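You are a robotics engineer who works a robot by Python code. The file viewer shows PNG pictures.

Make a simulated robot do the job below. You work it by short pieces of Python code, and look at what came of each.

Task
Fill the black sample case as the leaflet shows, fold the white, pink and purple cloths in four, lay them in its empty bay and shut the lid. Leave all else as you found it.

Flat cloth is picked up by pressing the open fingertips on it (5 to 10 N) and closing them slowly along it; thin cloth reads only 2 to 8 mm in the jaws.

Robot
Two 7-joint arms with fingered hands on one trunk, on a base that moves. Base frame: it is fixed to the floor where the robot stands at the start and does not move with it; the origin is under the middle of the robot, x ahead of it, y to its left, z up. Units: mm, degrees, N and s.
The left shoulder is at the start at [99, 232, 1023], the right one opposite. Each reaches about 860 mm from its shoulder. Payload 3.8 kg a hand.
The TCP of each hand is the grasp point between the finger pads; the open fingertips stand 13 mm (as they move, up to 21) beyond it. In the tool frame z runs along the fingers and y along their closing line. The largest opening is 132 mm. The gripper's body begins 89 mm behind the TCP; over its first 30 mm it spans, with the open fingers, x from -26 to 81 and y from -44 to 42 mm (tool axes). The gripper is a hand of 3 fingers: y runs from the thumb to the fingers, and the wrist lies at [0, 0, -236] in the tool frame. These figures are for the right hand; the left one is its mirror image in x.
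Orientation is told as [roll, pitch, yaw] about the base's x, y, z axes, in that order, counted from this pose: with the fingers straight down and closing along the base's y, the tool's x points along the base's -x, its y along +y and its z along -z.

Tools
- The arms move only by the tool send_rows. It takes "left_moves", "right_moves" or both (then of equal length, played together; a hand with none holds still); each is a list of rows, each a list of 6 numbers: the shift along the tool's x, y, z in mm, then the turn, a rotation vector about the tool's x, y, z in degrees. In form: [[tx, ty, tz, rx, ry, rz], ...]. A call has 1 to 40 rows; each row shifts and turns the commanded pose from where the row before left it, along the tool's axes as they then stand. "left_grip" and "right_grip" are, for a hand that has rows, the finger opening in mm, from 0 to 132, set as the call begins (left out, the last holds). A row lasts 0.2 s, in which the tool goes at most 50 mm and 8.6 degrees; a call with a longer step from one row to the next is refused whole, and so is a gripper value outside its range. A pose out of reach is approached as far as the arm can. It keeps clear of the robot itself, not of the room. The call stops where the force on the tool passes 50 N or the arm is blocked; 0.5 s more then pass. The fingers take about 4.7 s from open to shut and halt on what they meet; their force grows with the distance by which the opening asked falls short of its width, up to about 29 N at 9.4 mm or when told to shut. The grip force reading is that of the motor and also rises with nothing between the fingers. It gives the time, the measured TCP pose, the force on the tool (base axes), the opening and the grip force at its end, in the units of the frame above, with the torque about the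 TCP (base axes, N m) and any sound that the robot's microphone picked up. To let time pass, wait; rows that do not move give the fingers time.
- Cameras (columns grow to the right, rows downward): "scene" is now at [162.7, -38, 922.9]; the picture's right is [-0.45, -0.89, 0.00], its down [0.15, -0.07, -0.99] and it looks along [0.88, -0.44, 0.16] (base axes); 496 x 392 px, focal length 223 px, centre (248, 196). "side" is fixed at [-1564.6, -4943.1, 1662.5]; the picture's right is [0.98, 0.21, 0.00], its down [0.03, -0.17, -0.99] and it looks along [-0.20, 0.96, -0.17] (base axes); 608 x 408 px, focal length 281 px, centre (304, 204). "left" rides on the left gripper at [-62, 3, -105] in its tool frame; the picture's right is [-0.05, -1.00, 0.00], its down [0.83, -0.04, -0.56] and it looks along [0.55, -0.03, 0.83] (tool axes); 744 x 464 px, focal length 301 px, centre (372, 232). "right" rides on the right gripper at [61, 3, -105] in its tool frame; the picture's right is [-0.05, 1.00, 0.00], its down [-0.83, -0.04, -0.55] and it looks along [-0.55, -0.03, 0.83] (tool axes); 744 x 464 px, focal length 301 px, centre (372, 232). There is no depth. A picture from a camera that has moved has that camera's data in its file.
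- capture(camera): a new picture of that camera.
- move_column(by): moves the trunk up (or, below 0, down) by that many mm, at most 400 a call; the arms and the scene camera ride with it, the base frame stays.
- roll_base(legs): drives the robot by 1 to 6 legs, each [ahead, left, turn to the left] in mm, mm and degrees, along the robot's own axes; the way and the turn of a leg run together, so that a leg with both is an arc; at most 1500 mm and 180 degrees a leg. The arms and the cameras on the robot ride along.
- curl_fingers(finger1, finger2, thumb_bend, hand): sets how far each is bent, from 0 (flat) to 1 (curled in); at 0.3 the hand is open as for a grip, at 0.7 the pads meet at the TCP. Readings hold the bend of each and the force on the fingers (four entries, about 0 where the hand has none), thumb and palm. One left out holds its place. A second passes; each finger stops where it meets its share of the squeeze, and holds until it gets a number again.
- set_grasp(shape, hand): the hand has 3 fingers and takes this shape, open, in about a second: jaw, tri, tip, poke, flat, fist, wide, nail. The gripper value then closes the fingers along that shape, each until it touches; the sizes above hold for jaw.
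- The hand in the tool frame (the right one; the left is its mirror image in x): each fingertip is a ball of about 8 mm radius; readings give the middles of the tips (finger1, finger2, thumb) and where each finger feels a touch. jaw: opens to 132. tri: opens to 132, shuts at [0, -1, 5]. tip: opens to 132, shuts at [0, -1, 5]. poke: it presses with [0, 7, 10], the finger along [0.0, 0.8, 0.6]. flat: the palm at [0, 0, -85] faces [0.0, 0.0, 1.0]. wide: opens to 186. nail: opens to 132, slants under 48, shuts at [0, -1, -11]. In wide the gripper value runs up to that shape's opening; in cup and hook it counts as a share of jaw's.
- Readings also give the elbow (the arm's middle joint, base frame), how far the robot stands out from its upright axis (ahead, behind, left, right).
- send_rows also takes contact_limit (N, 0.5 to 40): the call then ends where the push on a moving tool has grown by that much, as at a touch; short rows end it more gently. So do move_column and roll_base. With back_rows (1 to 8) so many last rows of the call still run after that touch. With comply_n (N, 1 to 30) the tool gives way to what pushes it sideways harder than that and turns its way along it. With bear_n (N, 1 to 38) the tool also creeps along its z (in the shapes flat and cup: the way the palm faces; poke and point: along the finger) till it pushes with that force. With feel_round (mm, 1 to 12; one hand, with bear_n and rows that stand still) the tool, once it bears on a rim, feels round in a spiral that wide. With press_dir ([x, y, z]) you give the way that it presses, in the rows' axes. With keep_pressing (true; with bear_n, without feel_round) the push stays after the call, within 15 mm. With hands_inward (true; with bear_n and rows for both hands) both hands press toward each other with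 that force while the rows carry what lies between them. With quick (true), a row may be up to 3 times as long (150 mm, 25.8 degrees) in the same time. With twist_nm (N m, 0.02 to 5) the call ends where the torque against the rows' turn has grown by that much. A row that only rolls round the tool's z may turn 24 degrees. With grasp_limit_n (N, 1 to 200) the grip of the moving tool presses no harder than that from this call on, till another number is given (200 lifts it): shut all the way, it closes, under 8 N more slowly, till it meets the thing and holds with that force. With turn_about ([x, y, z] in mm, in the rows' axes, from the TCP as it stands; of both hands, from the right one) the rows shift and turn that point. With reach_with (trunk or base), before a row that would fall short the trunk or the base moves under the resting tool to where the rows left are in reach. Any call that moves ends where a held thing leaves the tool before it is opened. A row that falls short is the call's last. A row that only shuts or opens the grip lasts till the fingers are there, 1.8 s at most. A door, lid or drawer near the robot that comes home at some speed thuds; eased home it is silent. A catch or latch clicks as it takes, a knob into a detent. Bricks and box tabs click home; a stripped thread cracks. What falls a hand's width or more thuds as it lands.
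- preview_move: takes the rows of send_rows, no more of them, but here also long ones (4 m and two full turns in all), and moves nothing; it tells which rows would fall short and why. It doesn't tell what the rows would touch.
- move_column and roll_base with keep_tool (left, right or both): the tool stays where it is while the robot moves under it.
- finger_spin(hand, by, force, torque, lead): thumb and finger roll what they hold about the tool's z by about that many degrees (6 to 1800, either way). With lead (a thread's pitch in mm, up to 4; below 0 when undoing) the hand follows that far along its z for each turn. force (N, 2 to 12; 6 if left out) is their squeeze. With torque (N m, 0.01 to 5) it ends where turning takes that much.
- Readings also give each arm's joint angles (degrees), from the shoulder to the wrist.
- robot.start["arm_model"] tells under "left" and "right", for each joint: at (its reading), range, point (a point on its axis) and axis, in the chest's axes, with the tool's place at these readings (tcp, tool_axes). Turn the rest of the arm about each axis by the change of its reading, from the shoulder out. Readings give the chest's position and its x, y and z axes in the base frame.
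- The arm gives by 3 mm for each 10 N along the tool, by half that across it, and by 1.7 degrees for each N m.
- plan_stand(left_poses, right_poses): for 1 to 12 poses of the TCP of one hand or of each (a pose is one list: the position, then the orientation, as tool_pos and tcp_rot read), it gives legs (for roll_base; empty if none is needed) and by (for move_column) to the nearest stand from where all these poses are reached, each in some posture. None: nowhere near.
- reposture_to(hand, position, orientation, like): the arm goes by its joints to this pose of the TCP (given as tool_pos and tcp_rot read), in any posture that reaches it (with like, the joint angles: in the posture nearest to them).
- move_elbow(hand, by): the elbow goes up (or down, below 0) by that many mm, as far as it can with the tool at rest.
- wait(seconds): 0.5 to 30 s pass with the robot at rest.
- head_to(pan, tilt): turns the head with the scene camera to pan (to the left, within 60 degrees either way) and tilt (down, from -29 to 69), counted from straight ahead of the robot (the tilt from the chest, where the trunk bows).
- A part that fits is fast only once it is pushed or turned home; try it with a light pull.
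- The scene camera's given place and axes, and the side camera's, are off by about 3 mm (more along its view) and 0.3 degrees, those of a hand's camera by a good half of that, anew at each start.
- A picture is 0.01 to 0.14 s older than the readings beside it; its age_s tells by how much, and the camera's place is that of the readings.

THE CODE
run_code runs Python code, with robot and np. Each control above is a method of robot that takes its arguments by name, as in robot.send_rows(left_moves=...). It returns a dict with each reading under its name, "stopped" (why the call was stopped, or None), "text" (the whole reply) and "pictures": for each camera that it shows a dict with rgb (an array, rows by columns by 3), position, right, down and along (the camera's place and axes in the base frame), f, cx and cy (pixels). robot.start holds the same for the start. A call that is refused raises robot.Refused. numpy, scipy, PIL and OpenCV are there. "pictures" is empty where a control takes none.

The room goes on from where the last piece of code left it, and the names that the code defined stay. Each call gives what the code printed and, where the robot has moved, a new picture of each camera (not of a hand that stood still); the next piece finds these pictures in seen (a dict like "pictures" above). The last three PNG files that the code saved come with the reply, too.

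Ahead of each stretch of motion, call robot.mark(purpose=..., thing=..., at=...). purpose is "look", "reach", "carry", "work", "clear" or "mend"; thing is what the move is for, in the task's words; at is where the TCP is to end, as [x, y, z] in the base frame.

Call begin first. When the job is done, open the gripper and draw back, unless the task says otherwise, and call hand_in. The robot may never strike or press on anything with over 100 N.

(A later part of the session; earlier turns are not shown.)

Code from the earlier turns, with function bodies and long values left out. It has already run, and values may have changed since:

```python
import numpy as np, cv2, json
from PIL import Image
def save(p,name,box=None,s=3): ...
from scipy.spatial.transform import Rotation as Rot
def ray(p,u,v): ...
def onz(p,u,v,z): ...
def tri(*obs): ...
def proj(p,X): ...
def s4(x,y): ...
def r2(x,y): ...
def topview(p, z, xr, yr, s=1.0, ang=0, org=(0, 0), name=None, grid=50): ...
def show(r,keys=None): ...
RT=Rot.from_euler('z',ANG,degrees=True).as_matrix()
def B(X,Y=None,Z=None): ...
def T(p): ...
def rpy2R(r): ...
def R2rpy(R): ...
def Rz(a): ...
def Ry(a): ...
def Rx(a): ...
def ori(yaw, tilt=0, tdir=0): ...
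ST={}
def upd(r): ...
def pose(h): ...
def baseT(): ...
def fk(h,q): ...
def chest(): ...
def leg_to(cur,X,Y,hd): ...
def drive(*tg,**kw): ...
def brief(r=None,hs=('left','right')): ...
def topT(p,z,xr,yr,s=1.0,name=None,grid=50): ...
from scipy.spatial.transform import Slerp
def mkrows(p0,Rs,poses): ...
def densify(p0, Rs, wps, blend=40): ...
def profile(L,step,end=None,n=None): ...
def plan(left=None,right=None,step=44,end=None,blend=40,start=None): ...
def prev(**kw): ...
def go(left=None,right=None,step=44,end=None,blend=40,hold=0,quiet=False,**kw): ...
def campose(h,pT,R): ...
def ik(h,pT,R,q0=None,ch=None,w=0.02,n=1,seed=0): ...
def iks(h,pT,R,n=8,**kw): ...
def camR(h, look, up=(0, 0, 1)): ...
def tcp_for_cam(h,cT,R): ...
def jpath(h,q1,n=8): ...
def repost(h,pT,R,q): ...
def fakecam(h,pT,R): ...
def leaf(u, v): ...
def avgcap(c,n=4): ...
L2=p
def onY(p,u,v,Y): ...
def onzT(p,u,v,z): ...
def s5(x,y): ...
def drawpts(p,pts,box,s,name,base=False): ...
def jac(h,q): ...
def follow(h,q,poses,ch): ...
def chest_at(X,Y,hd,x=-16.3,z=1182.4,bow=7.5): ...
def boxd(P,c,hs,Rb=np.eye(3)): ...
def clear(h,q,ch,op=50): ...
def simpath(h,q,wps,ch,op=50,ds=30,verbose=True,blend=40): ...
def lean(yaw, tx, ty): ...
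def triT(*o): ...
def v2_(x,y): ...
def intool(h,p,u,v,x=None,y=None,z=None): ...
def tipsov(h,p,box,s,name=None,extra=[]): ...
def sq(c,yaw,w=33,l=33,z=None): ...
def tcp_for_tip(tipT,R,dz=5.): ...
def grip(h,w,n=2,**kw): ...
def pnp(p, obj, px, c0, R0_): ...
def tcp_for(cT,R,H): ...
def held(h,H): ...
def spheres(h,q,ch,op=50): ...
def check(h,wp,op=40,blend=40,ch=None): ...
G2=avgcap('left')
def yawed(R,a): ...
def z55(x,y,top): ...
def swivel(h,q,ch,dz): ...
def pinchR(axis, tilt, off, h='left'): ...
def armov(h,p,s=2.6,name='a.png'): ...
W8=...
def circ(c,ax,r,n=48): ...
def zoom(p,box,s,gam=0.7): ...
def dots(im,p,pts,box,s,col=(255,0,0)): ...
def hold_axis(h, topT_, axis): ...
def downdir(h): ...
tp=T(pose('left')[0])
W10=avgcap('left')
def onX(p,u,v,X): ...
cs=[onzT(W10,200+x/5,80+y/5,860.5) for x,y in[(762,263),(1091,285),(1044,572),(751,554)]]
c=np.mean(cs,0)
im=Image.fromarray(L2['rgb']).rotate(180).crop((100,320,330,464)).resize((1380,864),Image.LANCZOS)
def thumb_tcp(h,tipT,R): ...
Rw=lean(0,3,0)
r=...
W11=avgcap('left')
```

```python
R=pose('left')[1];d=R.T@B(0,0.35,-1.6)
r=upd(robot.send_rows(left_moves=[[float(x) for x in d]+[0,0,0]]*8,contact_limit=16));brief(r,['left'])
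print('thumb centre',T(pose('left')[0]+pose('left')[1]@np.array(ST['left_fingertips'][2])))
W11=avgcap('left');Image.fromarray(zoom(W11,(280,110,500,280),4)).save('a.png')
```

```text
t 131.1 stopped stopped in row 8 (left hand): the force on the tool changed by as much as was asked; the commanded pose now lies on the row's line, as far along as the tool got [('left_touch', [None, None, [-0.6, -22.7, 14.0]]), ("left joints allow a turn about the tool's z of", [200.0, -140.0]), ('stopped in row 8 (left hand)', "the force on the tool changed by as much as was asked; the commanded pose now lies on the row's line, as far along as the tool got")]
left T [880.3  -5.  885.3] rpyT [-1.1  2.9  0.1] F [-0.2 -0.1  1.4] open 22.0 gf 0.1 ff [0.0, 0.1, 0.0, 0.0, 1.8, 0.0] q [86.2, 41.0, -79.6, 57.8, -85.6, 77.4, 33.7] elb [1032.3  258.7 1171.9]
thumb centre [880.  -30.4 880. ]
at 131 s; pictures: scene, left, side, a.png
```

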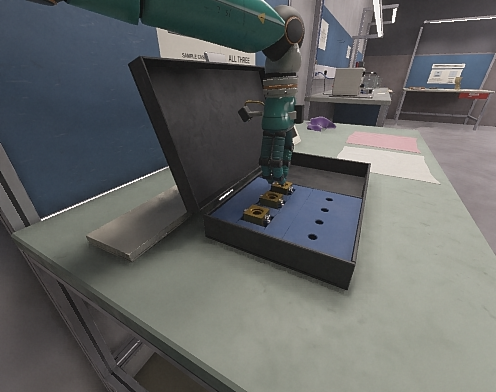

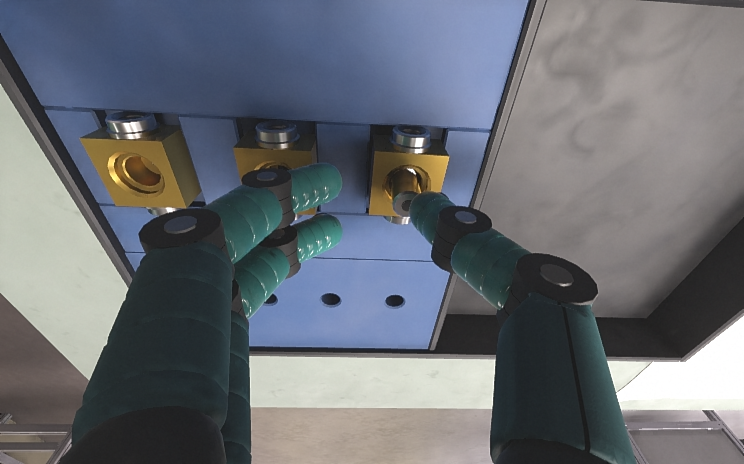

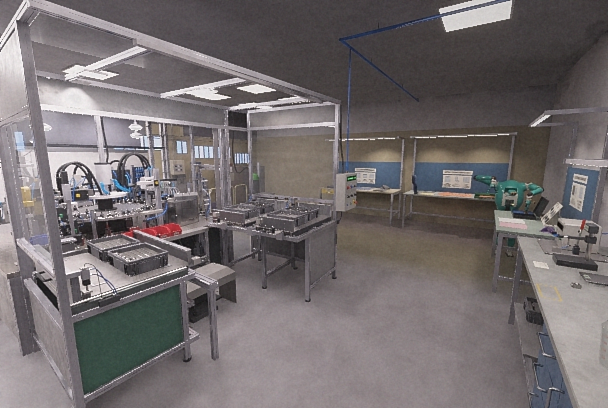

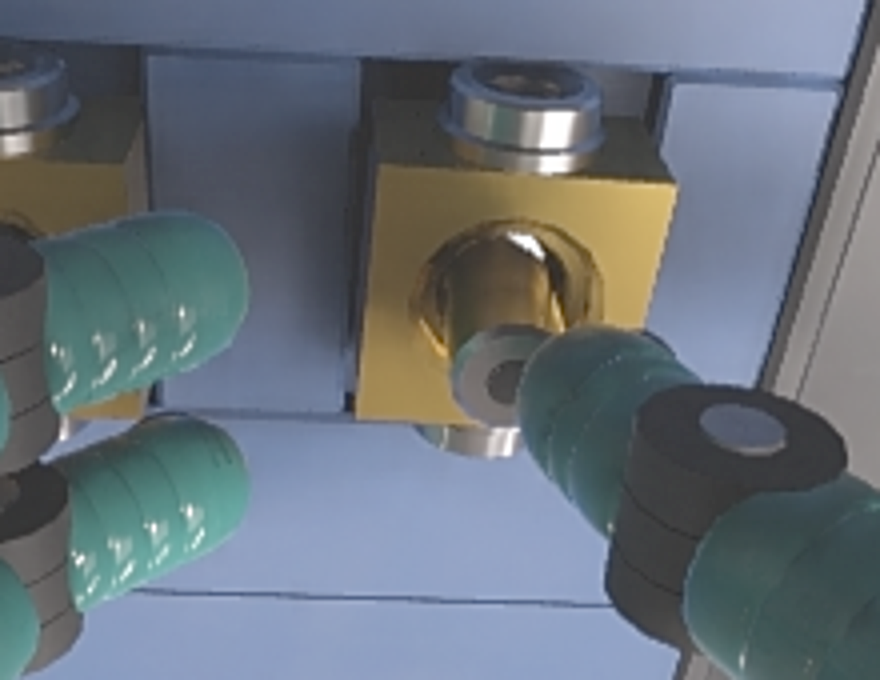

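```python
tp=T(pose('left')[0]);Rpn=lean(0,4,0)
wp=[(tp+(0,0,26),Rpn,12),((876,110,908),None,50),((905,230,895),None,50),((1108,228,893),None,60),((1126,120,882),None,50),((1121.5,22,872),None)]
ok=check('left',wp,26)
if ok>8:
    robot.mark(purpose="reach",thing="second pin",at=list(B(1120,-47,835)))
    r=go(left=wp,left_grip=26,quiet=True)
    r=drive((693,519,-90));brief(r,['left'])
    V6=avgcap('left');_=topT(V6,836.6,(1040,1150),(-150,40),7,'a.png',10)
```

```text
check: least (24, 'lid', 'fing') at [993. 229. 894.] end (30, 'lid', 'palm') margin 20 err 0.3 q [ 78.  60. -80.  49. -77.  76.   3.]
stopped stopped in leg 1: the robot was blocked (the scanner: something stands in the base's way); the commanded pose is now the measured one base [688.5 569.9 -90.1] stands out [640.0, 280.0, 520.0, 570.0]
t 138.2 stopped stopped in leg 1: the robot was blocked (the scanner: something stands in the base's way); the commanded pose is now the measured one [('stops so far', 1), ('stopped in leg 1', "the robot was blocked (the scanner: something stands in the base's way); the commanded pose is now the measured one")]
left T [1122.2    1.3  871.7] rpyT [ 1.2  3.9 -0.1] F [-0.2 -0.2 -0.1] open 25.4 gf 0.1 ff [0.0, 0.0, 0.0, 0.1, 0.0, 0.0] q [78.1, 58.5, -79.6, 46.9, -77.4, 78.1, 2.6] elb [1127.1  288.2 1170.1]
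at 138 s; pictures: scene, right, left, side, a.png
```

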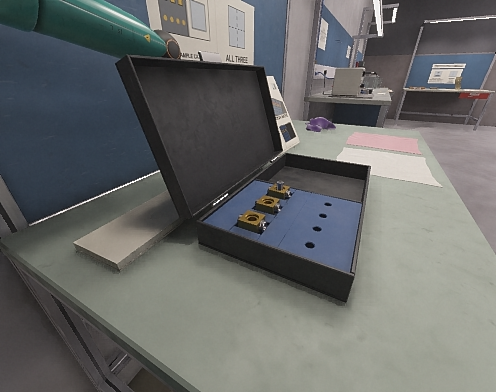

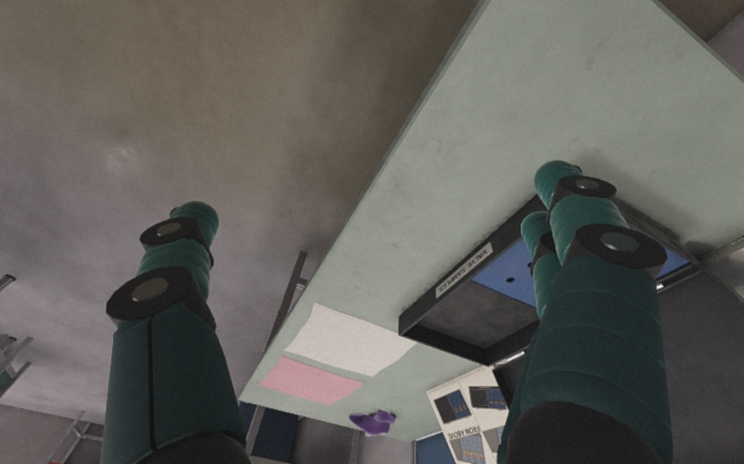

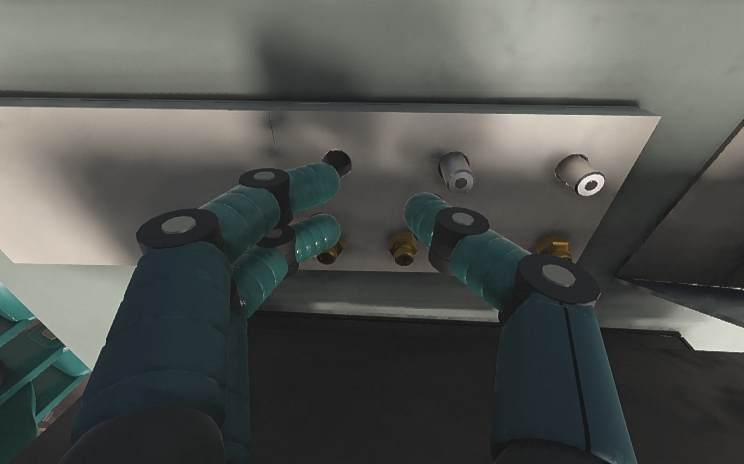

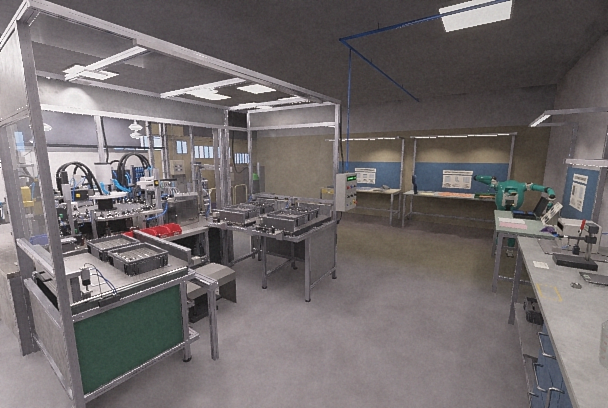

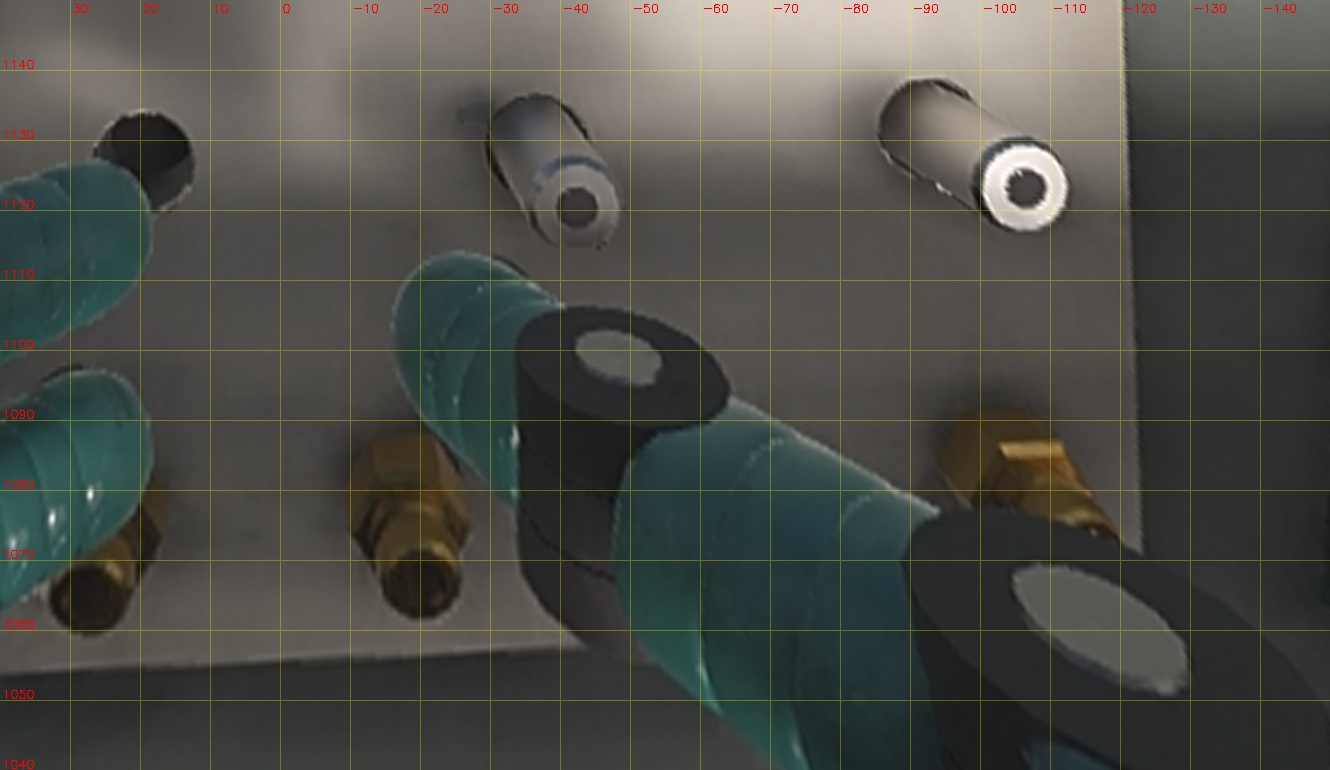

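```python
def chest_low(X,Y,hd,dn):
    t=dn/172.;return chest_at(X,Y,hd,x=-16.3+t*68.7,z=1182.4-dn,bow=7.5+t*24.45)
def retarget(h,ch,dz=0):
    # joints after the chest has moved under the resting tool
    p,Q=pose(h);q=np.array(ST[h+'_joint angles']);c0,C0=chest();sl=Slerp([0,1],Rot.from_matrix([C0,ch[1]]))
    for t in np.linspace(0,1,8)[1:]: q=follow(h,q,[(p,Q)],(c0+(ch[0]-c0)*t,sl(t).as_matrix()))[0][0]
    return swivel(h,q,ch,dz) if dz else q
Rn=pinchR(122,20,-25.4);Rt=lean(0,3,0);Rpn=lean(0,4,4)
seqB=[((1124,-111,870),Rpn),((1124,-111,835),Rpn),((1127,130,880),Rpn),((1100,228,890),Rt),((900,228,890),Rt),((880,100,905),Rpn),((880,100,875),None),((900,228,890),Rt),((1090,228,890),Rt),((1085,100,875),Rn),((1080,-118,870),Rn),((1072,-118,831),Rn),((1085,100,875),Rn),((1090,228,890),Rt),((900,228,890),Rt),((783,100,890),yawed(Rn,-150*0+60)),((783,-28,862),None),((783,107,862),None)]
for X,hd,dn in [(720,-105,0),(750,-112,0),(690,-90,100),(720,-100,70),(750,-100,70),(700,-90,170)]:
    for dz in(0,60):
        ch=chest_low(X,572,hd,dn);q=retarget('left',ch,dz)
        q,res=simpath('left',q,seqB,ch,op=20,ds=50,verbose=False)
        o=sorted(range(len(res)),key=lambda k:res[k][0])[:3];j=int(np.argmax([a[2] for a in res]))
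        print(X,hd,dn,dz,[(res[i][0][:2],i) for i in o],'margin %.0f'%min(a[1] for a in res),'err %.0f at %d'%(res[j][2],j))
```

```text
720 -105 0 0 [((-59, 'lid'), 8), ((-56, 'lid'), 14), ((-55, 'lid'), 4)] margin 0 err 242 at 4
720 -105 0 60 [((-59, 'lid'), 8), ((-56, 'lid'), 14), ((-55, 'lid'), 4)] margin 0 err 242 at 4
750 -112 0 0 [((-15, 'post'), 12), ((-14, 'post'), 10), ((-12, 'lid'), 6)] margin 0 err 81 at 16
750 -112 0 60 [((-10, 'post'), 8), ((-10, 'post'), 14), ((-8, 'post'), 2)] margin 0 err 1 at 8
690 -90 100 0 [((-50, 'lid'), 1), ((-33, 'lid'), 0), ((-30, 'lid'), 10)] margin 6 err 11 at 1
690 -90 100 60 [((-48, 'lid'), 1), ((-37, 'lid'), 11), ((-28, 'lid'), 0)] margin 6 err 11 at 1
720 -100 70 0 [((-32, 'lid'), 16), ((-28, 'lid'), 17), ((-20, 'lid'), 15)] margin 0 err 0 at 14
720 -100 70 60 [((6, 'lid'), 1), ((13, 'lid'), 11), ((15, 'tab'), 0)] margin 0 err 0 at 8
750 -100 70 0 [((-39, 'lid'), 16), ((-36, 'lid'), 17), ((-33, 'lid'), 15)] margin 0 err 0 at 8
750 -100 70 60 [((-8, 'post'), 2), ((-8, 'post'), 4), ((-8, 'post'), 12)] margin 0 err 0 at 12
700 -90 170 0 [((-38, 'lid'), 16), ((-29, 'lid'), 17), ((-19, 'lid'), 15)] margin 4 err 0 at 14
700 -90 170 60 [((-17, 'lid'), 0), ((-13, 'lid'), 1), ((6, 'lid'), 11)] margin 4 err 0 at 2
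at 138 s; pictures: none, as the robot has not moved
```

```python
for R in [lean(0,6,0),lean(0,7,4),lean(0,8,7),ori(40,11,220)]:
    ok=check('left',[((1122,-47,870),R),((1120.5,-47,835),R)],26)
```

```text
check: least (-25, 'lid', 'fore') at [1121.  -47.  835.] end (-25, 'lid', 'fore') margin 4 err 16.8 q [ 79.  37. -79.   6. -74.  79. -18.]
check: least (-15, 'lid', 'fore') at [1121.  -47.  835.] end (-15, 'lid', 'fore') margin 14 err 5.1 q [ 77.  43. -77.  16. -74.  75. -15.]
check: least (-2, 'lid', 'fore') at [1121.  -47.  835.] end (-2, 'lid', 'fore') margin 22 err 0.0 q [ 76.  47. -75.  24. -74.  71. -12.]
check: least (-1, 'lid', 'fore') at [1121.  -47.  835.] end (-1, 'lid', 'fore') margin 22 err 0.1 q [ 76.  47. -77.  24. -72.  71.  28.]
at 138 s; pictures: none, as the robot has not moved
```

```python
import time,itertools
# measured: forearm a little thinner than first guessed
def spheres(h,q,ch,op=50):
    c,C=ch;P,Q,J,pts=jac(h,q);sg=1 if h=='right' else -1;o=op/2
    L=[(pts[1]+(pts[3]-pts[1])*t,50,'upper') for t in(.5,.75,1)]+[(pts[3]+(pts[5]-pts[3])*t,46-9*t,'fore') for t in np.linspace(.1,1,9)]
    for v,r,n in [((0,18,-110),28,'palm'),((0,-18,-110),28,'palm'),((0,0,-150),35,'palm'),((0,0,-195),32,'palm'),((62*sg,3,-112),22,'cam')]+[((x,s*y,z),r,'fing') for x,s in((12,1),(-12,1),(0,-1)) for y,z,r in((o+8,5,8),(o*.75+24,-20,10),(o*.55+36,-53,12))]:
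        L.append((P+Q@np.array(v,float),r,n))
    Pts=(c+np.array([l[0] for l in L])@C.T)@RT
    return Pts,np.array([l[1] for l in L]),[l[2] for l in L]
Rn=pinchR(122,22,-25.4);Rt=lean(0,3,-4);Rpn=lean(0,8,3)
seqB=[((1124,-111,835),Rpn),((1127,130,880),Rpn),((1100,240,890),Rt),((900,240,890),Rt),((880,100,875),Rpn),((900,240,890),Rt),((1090,240,890),Rt),((1085,100,875),Rn),((1072,-118,831),Rn),((1085,100,875),Rn),((1090,240,890),Rt),((900,240,890),Rt),((783,-28,862),yawed(Rn,70)),((783,107,862),None)]
t0=time.time();out=[]
for X,hd,dn,dz in itertools.product((700,725),(-98,-105,-112),(0,60),(30,70)):
    ch=chest_low(X,575,hd,dn);q=retarget('left',ch,dz)
    q,res=simpath('left',q,seqB,ch,op=20,ds=45,verbose=False)
    o=sorted(range(len(res)),key=lambda k:res[k][0])[:3];j=int(np.argmax([a[2] for a in res]))
    print(X,hd,dn,dz,[(res[i][0][:2],i) for i in o],'margin %.0f'%min(a[1] for a in res),'err %.0f at %d'%(res[j][2],j))
print(time.time()-t0)
```

```text
700 -98 0 30 [((-54, 'lid'), 6), ((-54, 'lid'), 11), ((-52, 'lid'), 3)] margin 0 err 213 at 6
700 -98 0 70 [((-54, 'lid'), 6), ((-54, 'lid'), 11), ((-52, 'lid'), 3)] margin 0 err 213 at 6
700 -98 60 30 [((-25, 'lid'), 0), ((-4, 'lid'), 8), ((1, 'lid'), 13)] margin 0 err 9 at 0
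700 -98 60 70 [((-21, 'lid'), 0), ((-3, 'lid'), 8), ((1, 'lid'), 13)] margin 0 err 10 at 0
700 -105 0 30 [((-14, 'lid'), 0), ((-12, 'lid'), 8), ((14, 'lid'), 13)] margin 0 err 20 at 0
700 -105 0 70 [((-14, 'lid'), 0), ((-11, 'lid'), 8), ((14, 'lid'), 13)] margin 0 err 20 at 0
700 -105 60 30 [((-18, 'lid'), 13), ((-7, 'lid'), 0), ((12, 'lid'), 8)] margin 0 err 1 at 3
700 -105 60 70 [((-18, 'lid'), 13), ((-4, 'lid'), 0), ((12, 'lid'), 8)] margin 0 err 1 at 5
700 -112 0 30 [((-55, 'lid'), 6), ((-55, 'lid'), 11), ((-54, 'lid'), 3)] margin 0 err 251 at 11
700 -112 0 70 [((-55, 'lid'), 6), ((-55, 'lid'), 11), ((-54, 'lid'), 3)] margin 0 err 251 at 11
700 -112 60 30 [((-30, 'lid'), 13), ((15, 'lid'), 0), ((18, 'lid'), 8)] margin 0 err 17 at 5
700 -112 60 70 [((-30, 'lid'), 13), ((15, 'lid'), 0), ((18, 'lid'), 8)] margin 0 err 17 at 5
725 -98 0 30 [((-58, 'lid'), 3), ((-55, 'lid'), 6), ((-53, 'lid'), 11)] margin 0 err 213 at 3
725 -98 0 70 [((-55, 'lid'), 6), ((-54, 'lid'), 3), ((-53, 'lid'), 11)] margin 0 err 213 at 3
725 -98 60 30 [((-56, 'lid'), 11), ((-55, 'lid'), 3), ((-53, 'lid'), 6)] margin 0 err 253 at 3
725 -98 60 70 [((-56, 'lid'), 11), ((-53, 'lid'), 6), ((-51, 'lid'), 3)] margin 0 err 253 at 3
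725 -105 0 30 [((-12, 'lid'), 0), ((2, 'lid'), 13), ((11, 'lid'), 8)] margin 0 err 11 at 0
725 -105 0 70 [((-5, 'lid'), 0), ((2, 'lid'), 13), ((9, 'lid'), 8)] margin 0 err 11 at 0
725 -105 60 30 [((-26, 'lid'), 13), ((15, 'post'), 1), ((16, 'post'), 8)] margin 0 err 1 at 11
725 -105 60 70 [((-26, 'lid'), 13), ((16, 'post'), 1), ((16, 'post'), 8)] margin 0 err 1 at 11
725 -112 0 30 [((-16, 'lid'), 13), ((14, 'lid'), 0), ((18, 'post'), 1)] margin 0 err 0 at 9
725 -112 0 70 [((-16, 'lid'), 13), ((13, 'lid'), 0), ((17, 'post'), 1)] margin 0 err 0 at 1
725 -112 60 30 [((-43, 'lid'), 13), ((15, 'post'), 1), ((15, 'post'), 3)] margin 0 err 17 at 3
725 -112 60 70 [((-43, 'lid'), 13), ((15, 'post'), 1), ((15, 'post'), 3)] margin 0 err 17 at 3
3.7148051261901855
at 138 s; pictures: none, as the robot has not moved
```

```python
Rt=lean(0,3,-4)
seqB=[((1121,-47,835),lean(0,5,0)),((1127,130,880),lean(0,5,0)),((1100,232,890),Rt),((900,232,890),Rt),((880,38,875),lean(0,5,0)),((900,232,890),Rt),((1100,232,890),Rt),((1127,130,880),Rpn),((1124,-111,835),Rpn),((1127,130,880),Rpn),((1100,232,890),Rt),((900,232,890),Rt),((880,100,875),Rpn),((900,232,890),Rt),((1090,232,890),Rt),((1085,100,875),Rn),((1072,-118,831),Rn),((1085,100,875),Rn),((1090,232,890),Rt),((900,232,890),yawed(Rt,-40)),((783,100,890),yawed(Rn,-110)),((783,-28,862),None),((783,107,862),None)]
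ch=chest_low(728,575,-111,0);q=retarget('left',ch,0);print(q)
q,res=simpath('left',q,seqB,ch,op=20,ds=30)
```

```text
[ 62.3  93.9 -79.5  79.  -70.1  65.3  15.6]
[1121.  -47.  835.] err 0 margin 50 (30, 'lid', 'fore') q [ 62.  83. -79.  61. -68.  65.   8.] elb [1162.  229. 1184.]
[1127.  130.  880.] err 0 margin 32 (15, 'post', 'upper') q [ 55. 115. -83. 111. -71.  50.  23.] elb [1229.  356. 1293.]
[1100.  232.  890.] err 0 margin 13 (27, 'lid', 'palm') q [ 52. 125. -84. 131. -80.  48.  35.] elb [1227.  401. 1330.]
[900. 232. 890.] err 0 margin 2 (16, 'post', 'upper') q [ 61.  93. -70. 141. -96.  69.  85.] elb [1191.  262. 1224.]
[880.  38. 875.] err 0 margin 8 (18, 'lid', 'fore') q [ 67.  78. -69. 102. -90.  72.  59.] elb [1136.  207. 1185.]
[900. 232. 890.] err 0 margin 3 (21, 'lid', 'fore') q [ 61.  93. -70. 141. -96.  69.  85.] elb [1191.  262. 1224.]
[1100.  232.  890.] err 0 margin 2 (16, 'post', 'upper') q [ 50. 126. -82. 131. -79.  47.  35.] elb [1225.  400. 1332.]
[1127.  130.  880.] err 0 margin 17 (25, 'post', 'fore') q [ 53. 117. -84. 112. -68.  44.  18.] elb [1229.  365. 1300.]
[1124. -111.  835.] err 0 margin 25 (9, 'lid', 'fore') q [ 66.  66. -77.  27. -64.  72. -10.] elb [1093.  184. 1142.]
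[1127.  130.  880.] err 0 margin 30 (14, 'post', 'upper') q [ 52. 117. -83. 112. -67.  44.  18.] elb [1229.  365. 1301.]
[1100.  232.  890.] err 0 margin 13 (31, 'post', 'fore') q [ 49. 126. -81. 131. -79.  47.  35.] elb [1225.  400. 1333.]
[900. 232. 890.] err 0 margin 2 (16, 'post', 'upper') q [ 59.  93. -67. 141. -96.  70.  85.] elb [1192.  263. 1220.]
[880. 100. 875.] err 0 margin 7 (18, 'lid', 'fore') q [ 60.  85. -66. 119. -96.  65.  70.] elb [1170.  237. 1195.]
[900. 232. 890.] err 0 margin 3 (24, 'lid', 'cam') q [ 59.  93. -67. 141. -96.  70.  85.] elb [1192.  263. 1220.]
[1090.  232.  890.] err 0 margin 2 (16, 'post', 'upper') q [ 47. 125. -79. 132. -80.  47.  37.] elb [1224.  394. 1332.]
[1085.  100.  875.] err 0 margin 16 (22, 'post', 'upper') q [ 52. 116. -86. 112. -55.  30.  13.] elb [1229.  359. 1293.]
[1072. -118.  831.] err 0 margin 36 (14, 'post', 'upper') q [ 62.  75. -79.  47. -51.  56.  -0.] elb [1135.  209. 1156.]
[1085.  100.  875.] err 0 margin 31 (14, 'post', 'upper') q [ 52. 116. -85. 112. -55.  30.  13.] elb [1229.  359. 1294.]
[1090.  232.  890.] err 0 margin 12 (27, 'lid', 'palm') q [ 46. 125. -78. 132. -80.  47.  37.] elb [1223.  394. 1333.]
[900. 232. 890.] err 0 margin 3 (16, 'post', 'upper') q [ 58.  89. -65. 140. -95.  76.  47.] elb [1184.  252. 1207.]
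[783. 100. 890.] err 0 margin 7 (3, 'lid', 'fore') q [ 69.  60. -64.  90. -77.  90. -40.] elb [1056.  167. 1142.]
[783. -28. 862.] err 0 margin 18 (-3, 'lid', 'upper') q [ 78.  39. -67.  36. -81.  97. -71.] elb [ 935.  148. 1131.]
[783. 107. 862.] err 0 margin 20 (-12, 'lid', 'upper') q [ 67.  59. -64.  90. -79.  87. -40.] elb [1056.  170. 1128.]
at 138 s; pictures: none, as the robot has not moved
```

```python
robot.mark(purpose="reach",thing="second pin",at=list(B(1120,-47,835)))
r=drive((722,576,-111),keep_tool='left');brief(r,['left'])
r=upd(robot.head_to(pan=40,tilt=28))
Rpn=lean(0,4,0)
wp=[((1122.5,-47.2,868),Rpn)]
ok=check('left',wp+[((1120.5,-47,835),Rpn)],26)
if ok>8:
    r=go(left=wp,step=25)
    V6=avgcap('left');_=topT(V6,836.6,(1040,1150),(-150,40),7,'a.png',10)
```

```text
stopped None base [ 725.2  574.9 -111. ] stands out [460.0, 280.0, 670.0, 570.0]
t 141.8 stopped None [('stops so far', 1)]
left T [1121.     0.1  871.8] rpyT [ 1.1  3.9 -0.3] F [-0.4  0.1 -0.2] open 25.4 gf 0.0 ff [0.0, 0.0, 0.0, 0.0, 0.0, 0.1] q [61.3, 93.6, -78.3, 78.5, -70.4, 65.6, 15.2] elb [1191.4  265.9 1222.7]
check: least (26, 'tab', 'fore') at [1122.  -27.  870.] end (28, 'lid', 'fore') margin 47 err 0.2 q [ 61.  82. -78.  61. -70.  66.   9.]
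t 144.1 stopped None [("left joints allow a turn about the tool's z of", [180.0, -160.0]), ('stops so far', 1)]
left T [1122.7  -47.2  867.8] rpyT [ 0.1  4.1 -0.3] F [-0.2  0.   0.1] open 25.4 gf 0.1 ff [0.1, 0.0, 0.0, 0.0, 0.0, 0.0] q [63.3, 85.1, -77.0, 63.4, -70.3, 69.4, 9.3] elb [1166.   234.6 1198. ]
at 144 s; pictures: scene, right, left, side, a.png
```

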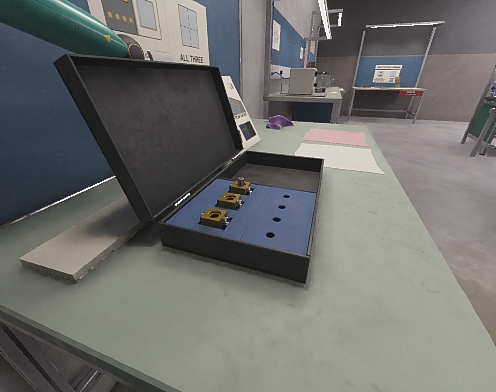

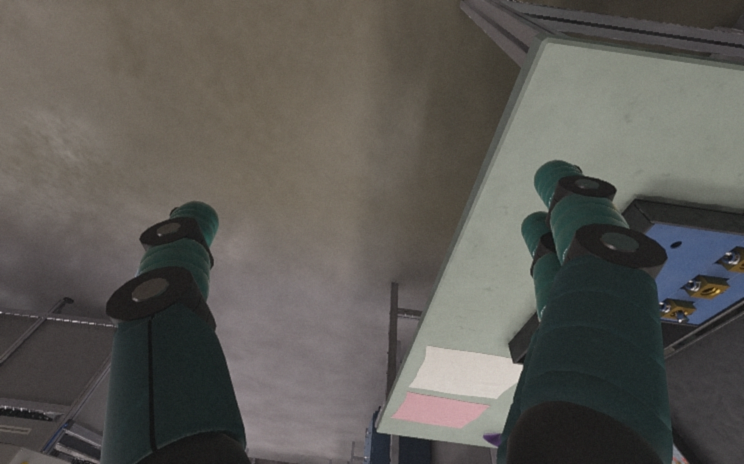

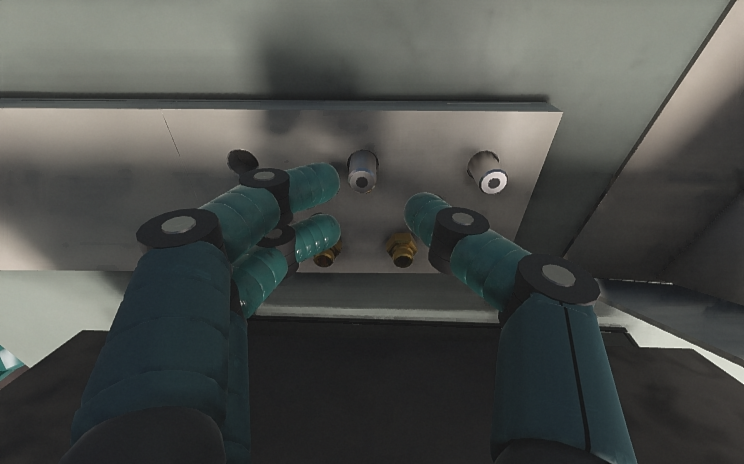

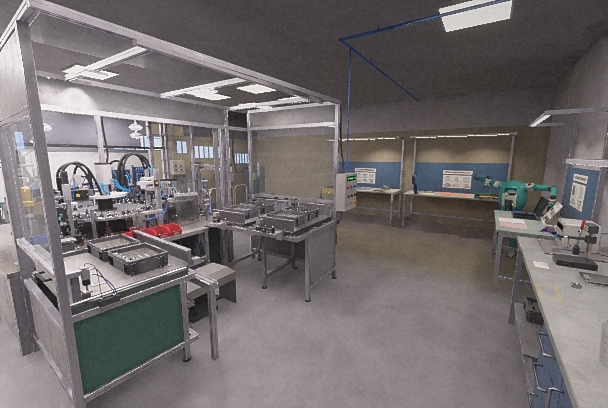

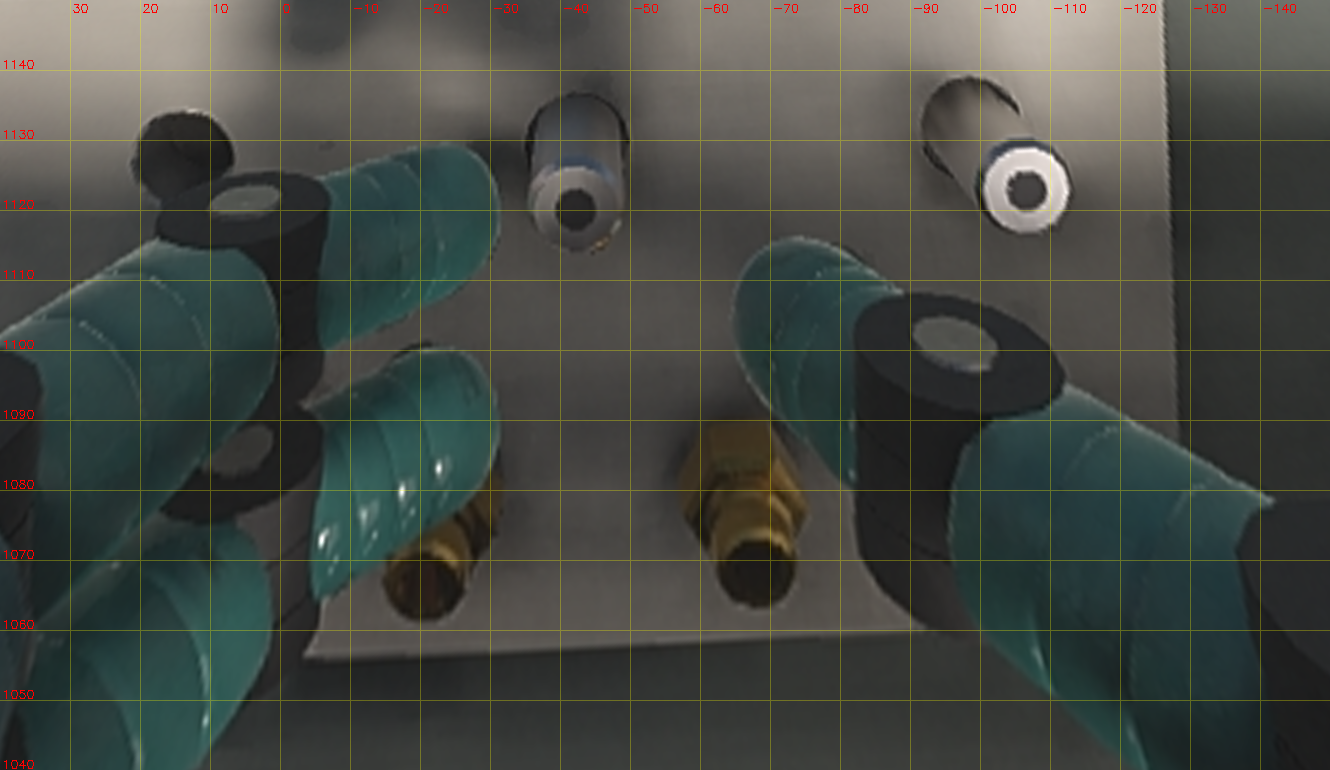

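```python
g=tcp_for_tip((1118.9,-47.0,831.3),Rpn)
r=go(left=[(g+(0,0,18),Rpn,10),(g,Rpn)],step=14,end=6,quiet=True)
r=grip('left',0,n=3,grasp_limit_n=8);print(ST['left_fingertips'])
G5=avgcap('left');_=tipsov('left',G5,(300,140,440,260),6,'a.png',[(1120,-42.2,836.6)])
```

```text
t 147.2 stopped None [('left_mean force', [-0.43, -0.13, 0.56]), ('left_touch', [[-7.0, 8.9, 6.0], [4.9, 6.9, 3.6], [-1.0, -1.1, 4.7]]), ('right_mean force', [-0.12, -0.29, 0.08]), ("left joints allow a turn about the tool's z of", [180.0, -160.0]), ('stops so far', 1)]
left T [1119.1  -46.8  836.6] rpyT [0.1 4.1 0.2] F [-0.2 -0.1  1.2] open 0.9 gf 5.2 ff [6.1, 2.2, 0.1, 0.0, 6.2, 0.0] q [60.8, 82.5, -77.3, 61.8, -70.4, 66.2, 9.5] elb [1161.   230.5 1182. ]
[[-12.5, 12.7, 5.7], [11.9, 7.3, 4.1], [0.9, -8.2, 4.2]]
at 147 s; pictures: scene, left, side, a.png
```

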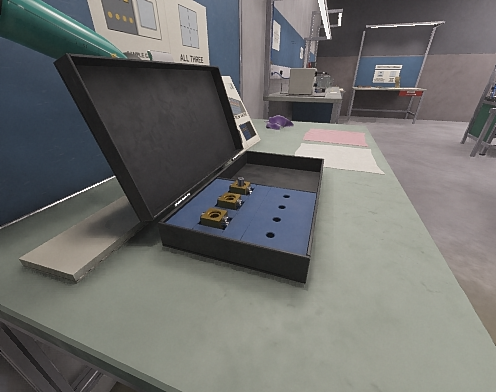

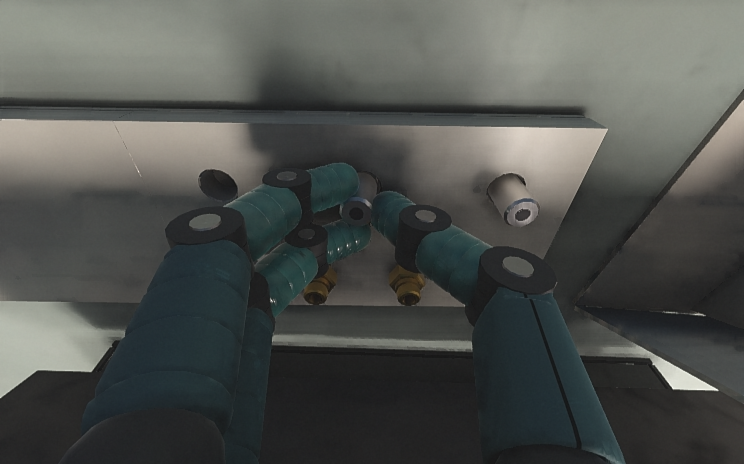

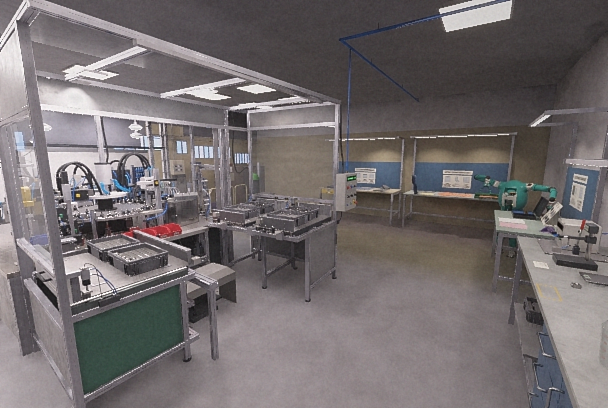

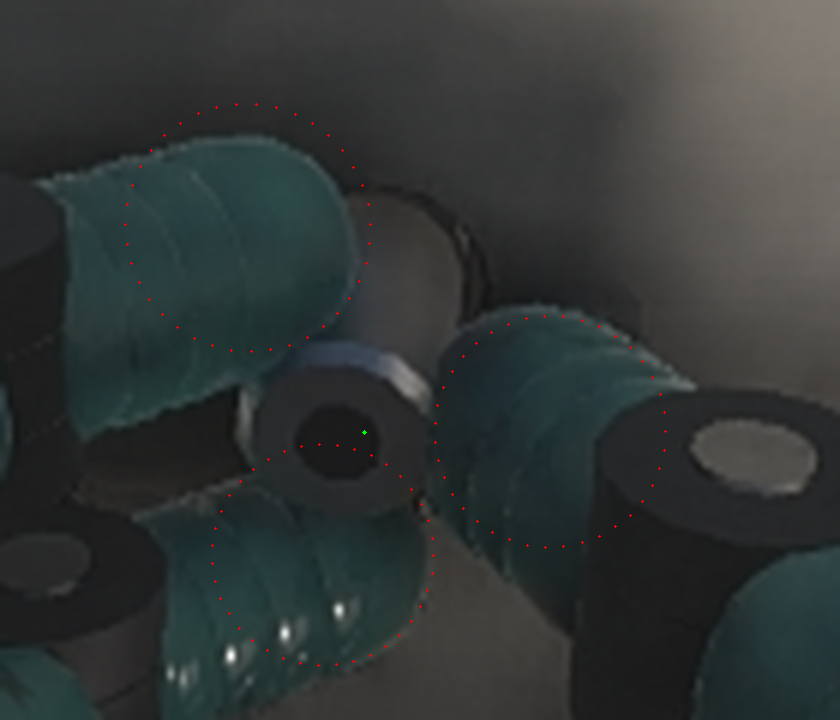

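```python
tp=T(pose('left')[0]);Rt=lean(0,3,-3)
wp=[(tp+(0,0.8,42),None,12),((1128,110,886),None,50),((1105,228,892),Rt,60),((900,228,900),Rt,60),((878,110,912),Rpn,50),((880,32.5,910),None)]
ok=check('left',wp,10)
def carry_small(wp,step=40):
    m=plan(left=wp,step=step)['left_moves']
    r=upd(robot.send_rows(left_moves=[[v/3 for v in m[0]]]*3+m[1:]));brief(r,['left']);print(ST['left_fingertips']);return r
if ok>8:
    robot.mark(purpose="carry",thing="second pin",at=list(B(880,33,875)))
    r=carry_small(wp)
    W12=avgcap('left');Image.fromarray(zoom(W12,(330,175,395,245),10)).save('a.png');_=topT(W12,860.5,(850,910),(-50,130),8,'b.png',10)
```

```text
check: least (17, 'post', 'upper') at [1126.   88.  885.] end (41, 'lid', 'fore') margin 2 err 0.3 q [ 70.  79. -68. 101. -87.  76.  59.]
t 152.0 stopped None [('left_touch', [[-7.6, 8.8, 5.8], [5.8, 7.1, 3.9], [-2.1, -1.3, 4.5]]), ("left joints allow a turn about the tool's z of", [230.0, -110.0]), ('stops so far', 1)]
left T [879.7  32.4 908.8] rpyT [-0.1  3.7  0.1] F [-0.2  0.  -0.5] open 0.0 gf 5.4 ff [7.5, 2.3, 0.0, 0.1, 5.8, 0.0] q [69.0, 77.9, -67.2, 101.0, -88.2, 76.7, 59.2] elb [1131.6  207.3 1196.9]
[[-12.5, 12.7, 5.7], [11.6, 6.7, 5.4], [-0.6, -8.2, 4.5]]
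at 152 s; pictures: scene, left, side, a.png, b.png
```

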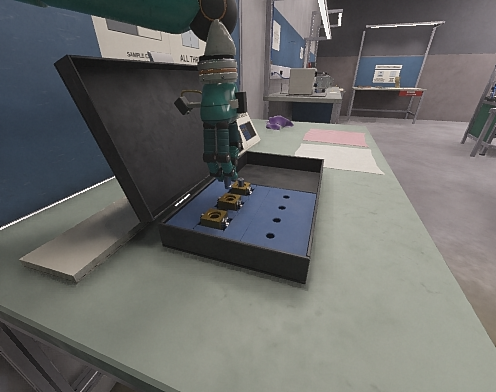

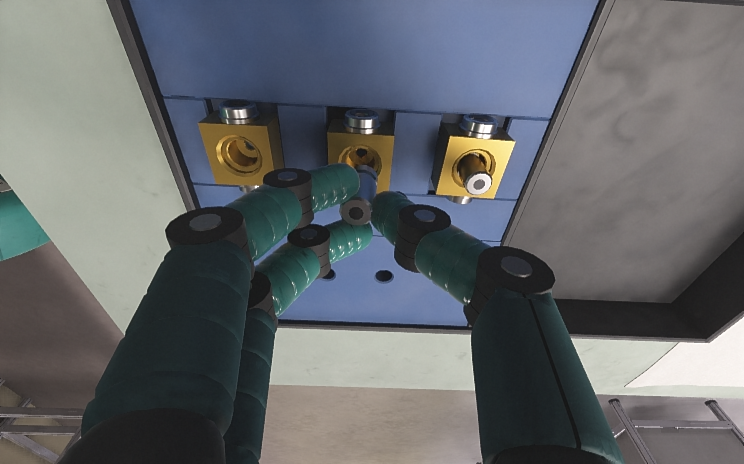

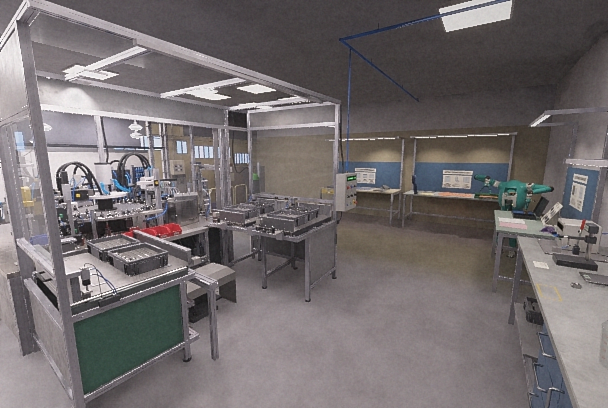

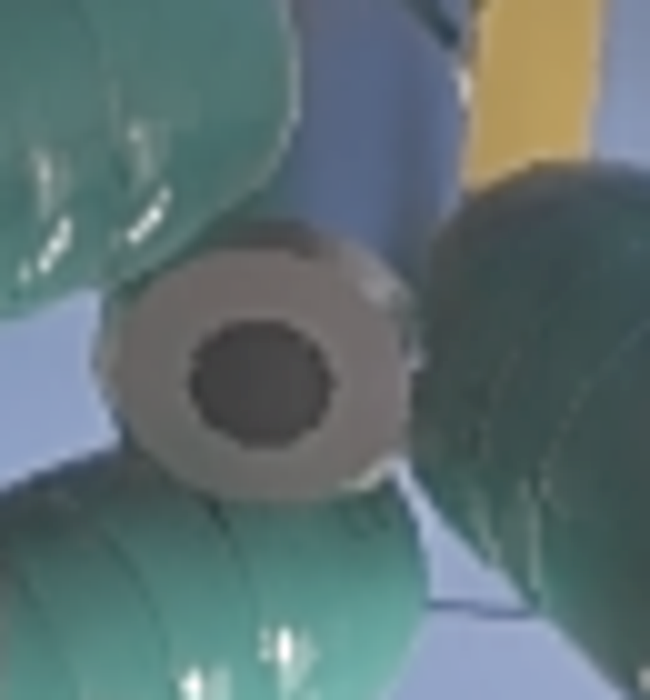

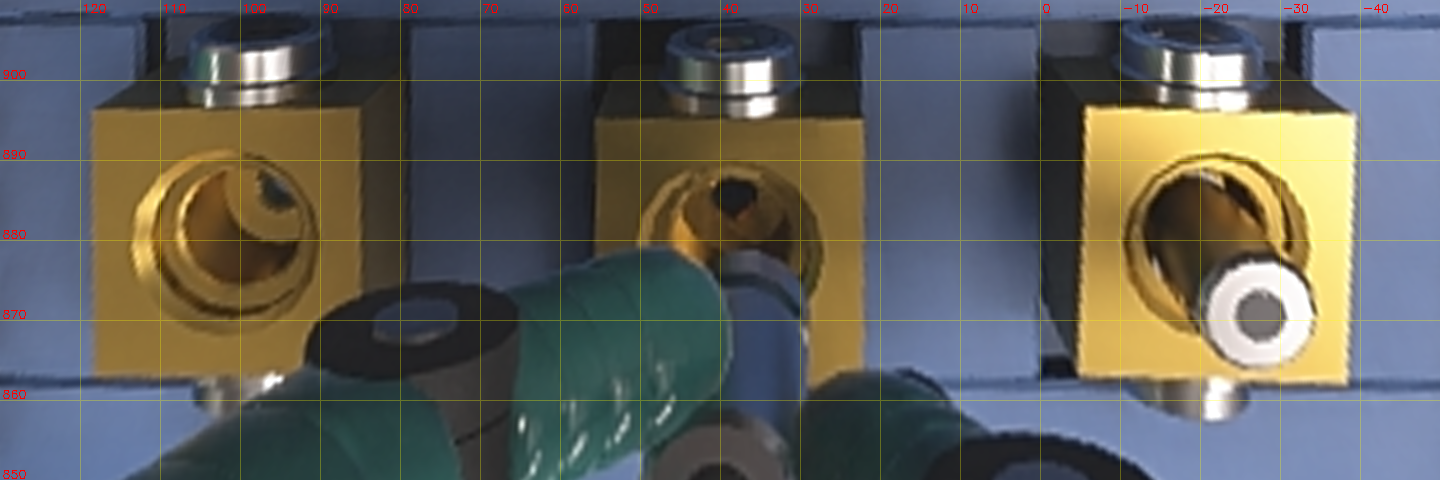

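```python
tp=T(pose('left')[0]);top=onzT(W12,356.2,213.3,tp[2]+0.0);print(top)
box=(330,150,395,235);s=10
a=zoom(W12,box,s);ims=[a]
for ax in [(0,0,1),(0.0,0.06,1)]:
    b=a.copy();axn=np.array(ax)/np.linalg.norm(ax)
    dots(b,W12,circ(top,ax,6.1),box,s)
    for L in(27,34):dots(b,W12,circ(top-axn*L,ax,7),box,s,(0,255,0))
    ims.append(b)
Image.fromarray(np.hstack(ims)).save('a.png')
sc=avgcap('scene',4);Image.fromarray(zoom(sc,(205,160,260,225),14)).save('b.png')
```

```text
[880.1  38.8 908.8]
at 152 s; pictures: a.png, b.png
```

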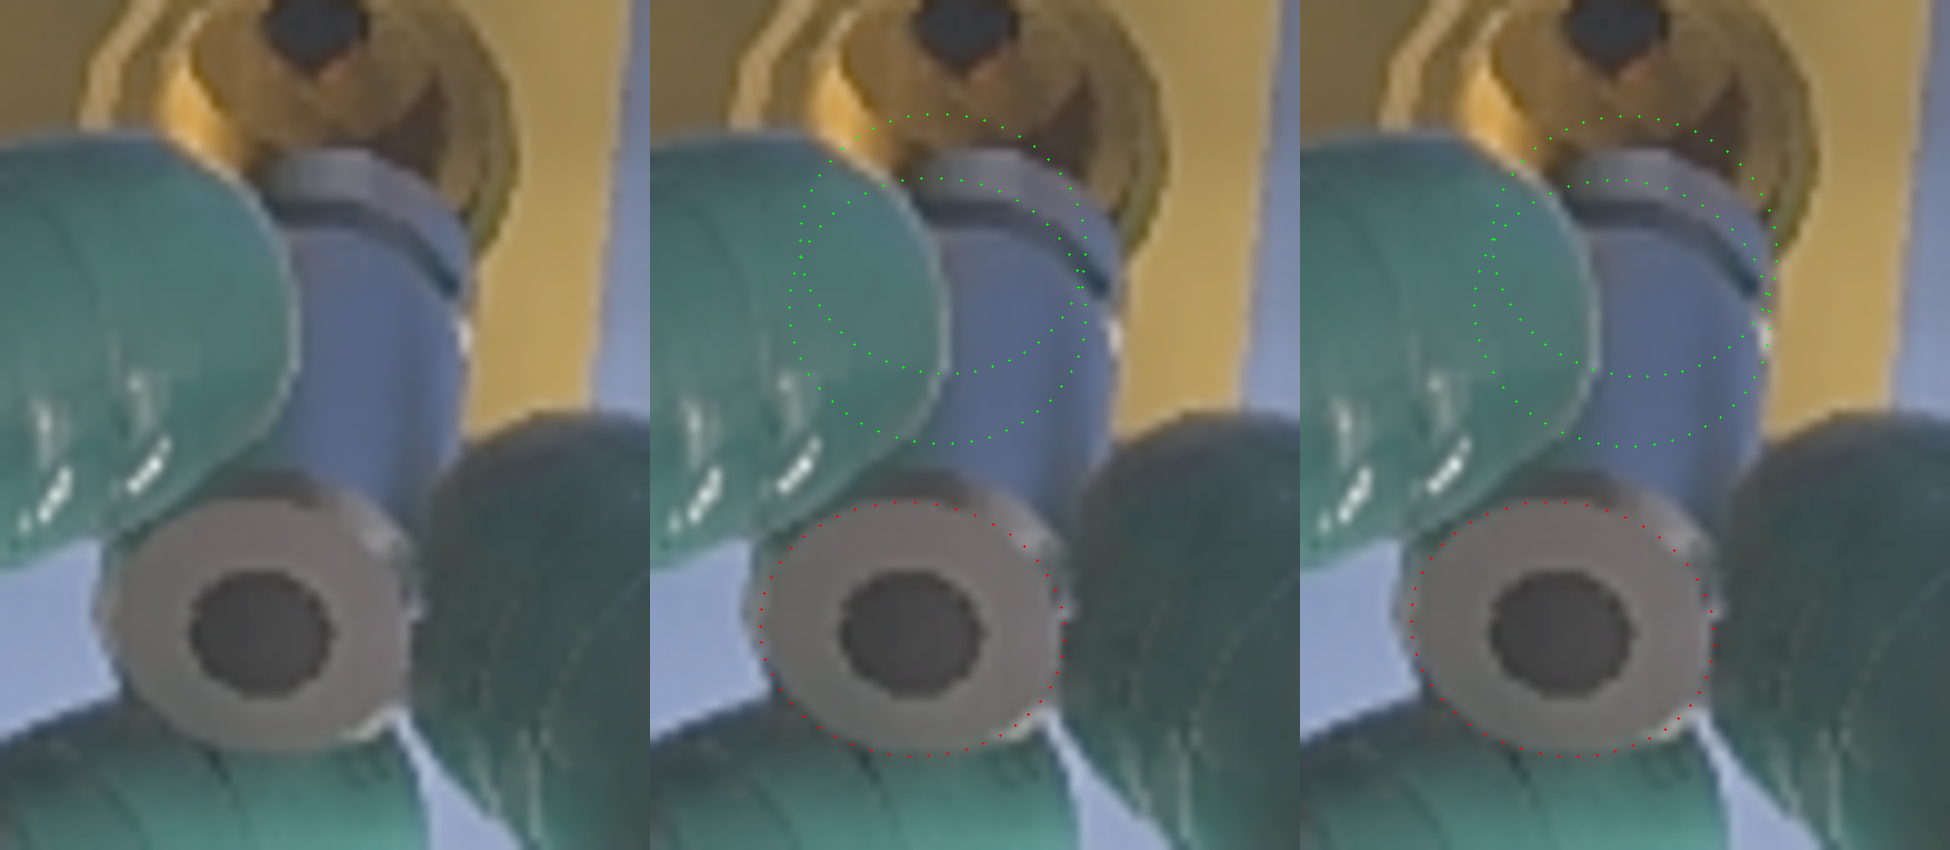

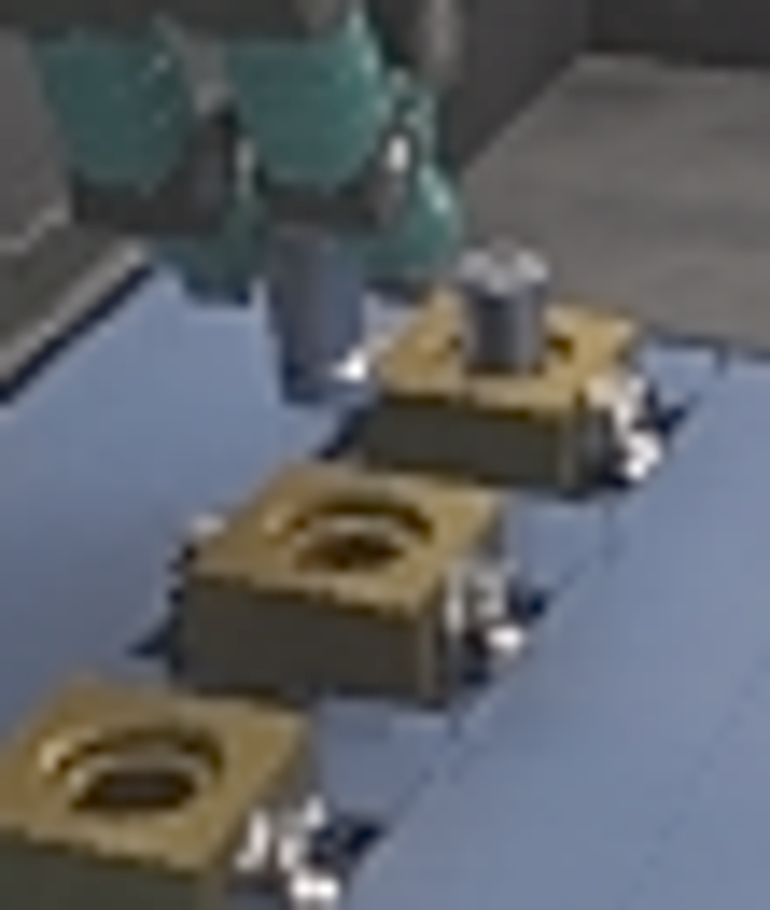

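```python
box=(335,175,405,250);s=12
c=np.array([1112.8,73.2,843.])
b=zoom(G2,box,s,0.6);a=b.copy()
dots(b,G2,circ(c,(0,0,1),11.5),box,s);dots(b,G2,circ(c-(0,0,5),(0,0,1),7.6),box,s,(0,255,0));dots(b,G2,circ(c-(0,0,18),(0,0,1),7.3),box,s,(0,255,255));dots(b,G2,circ(c-(0,0,18),(0,0,1),3),box,s,(0,255,255))
Image.fromarray(np.hstack([a,b])).save('a.png')
print(onX(W12,330+31.8,150+2.2,878.6))
```

```text
[878.6  38.4 843.1]
at 152 s; pictures: a.png
```

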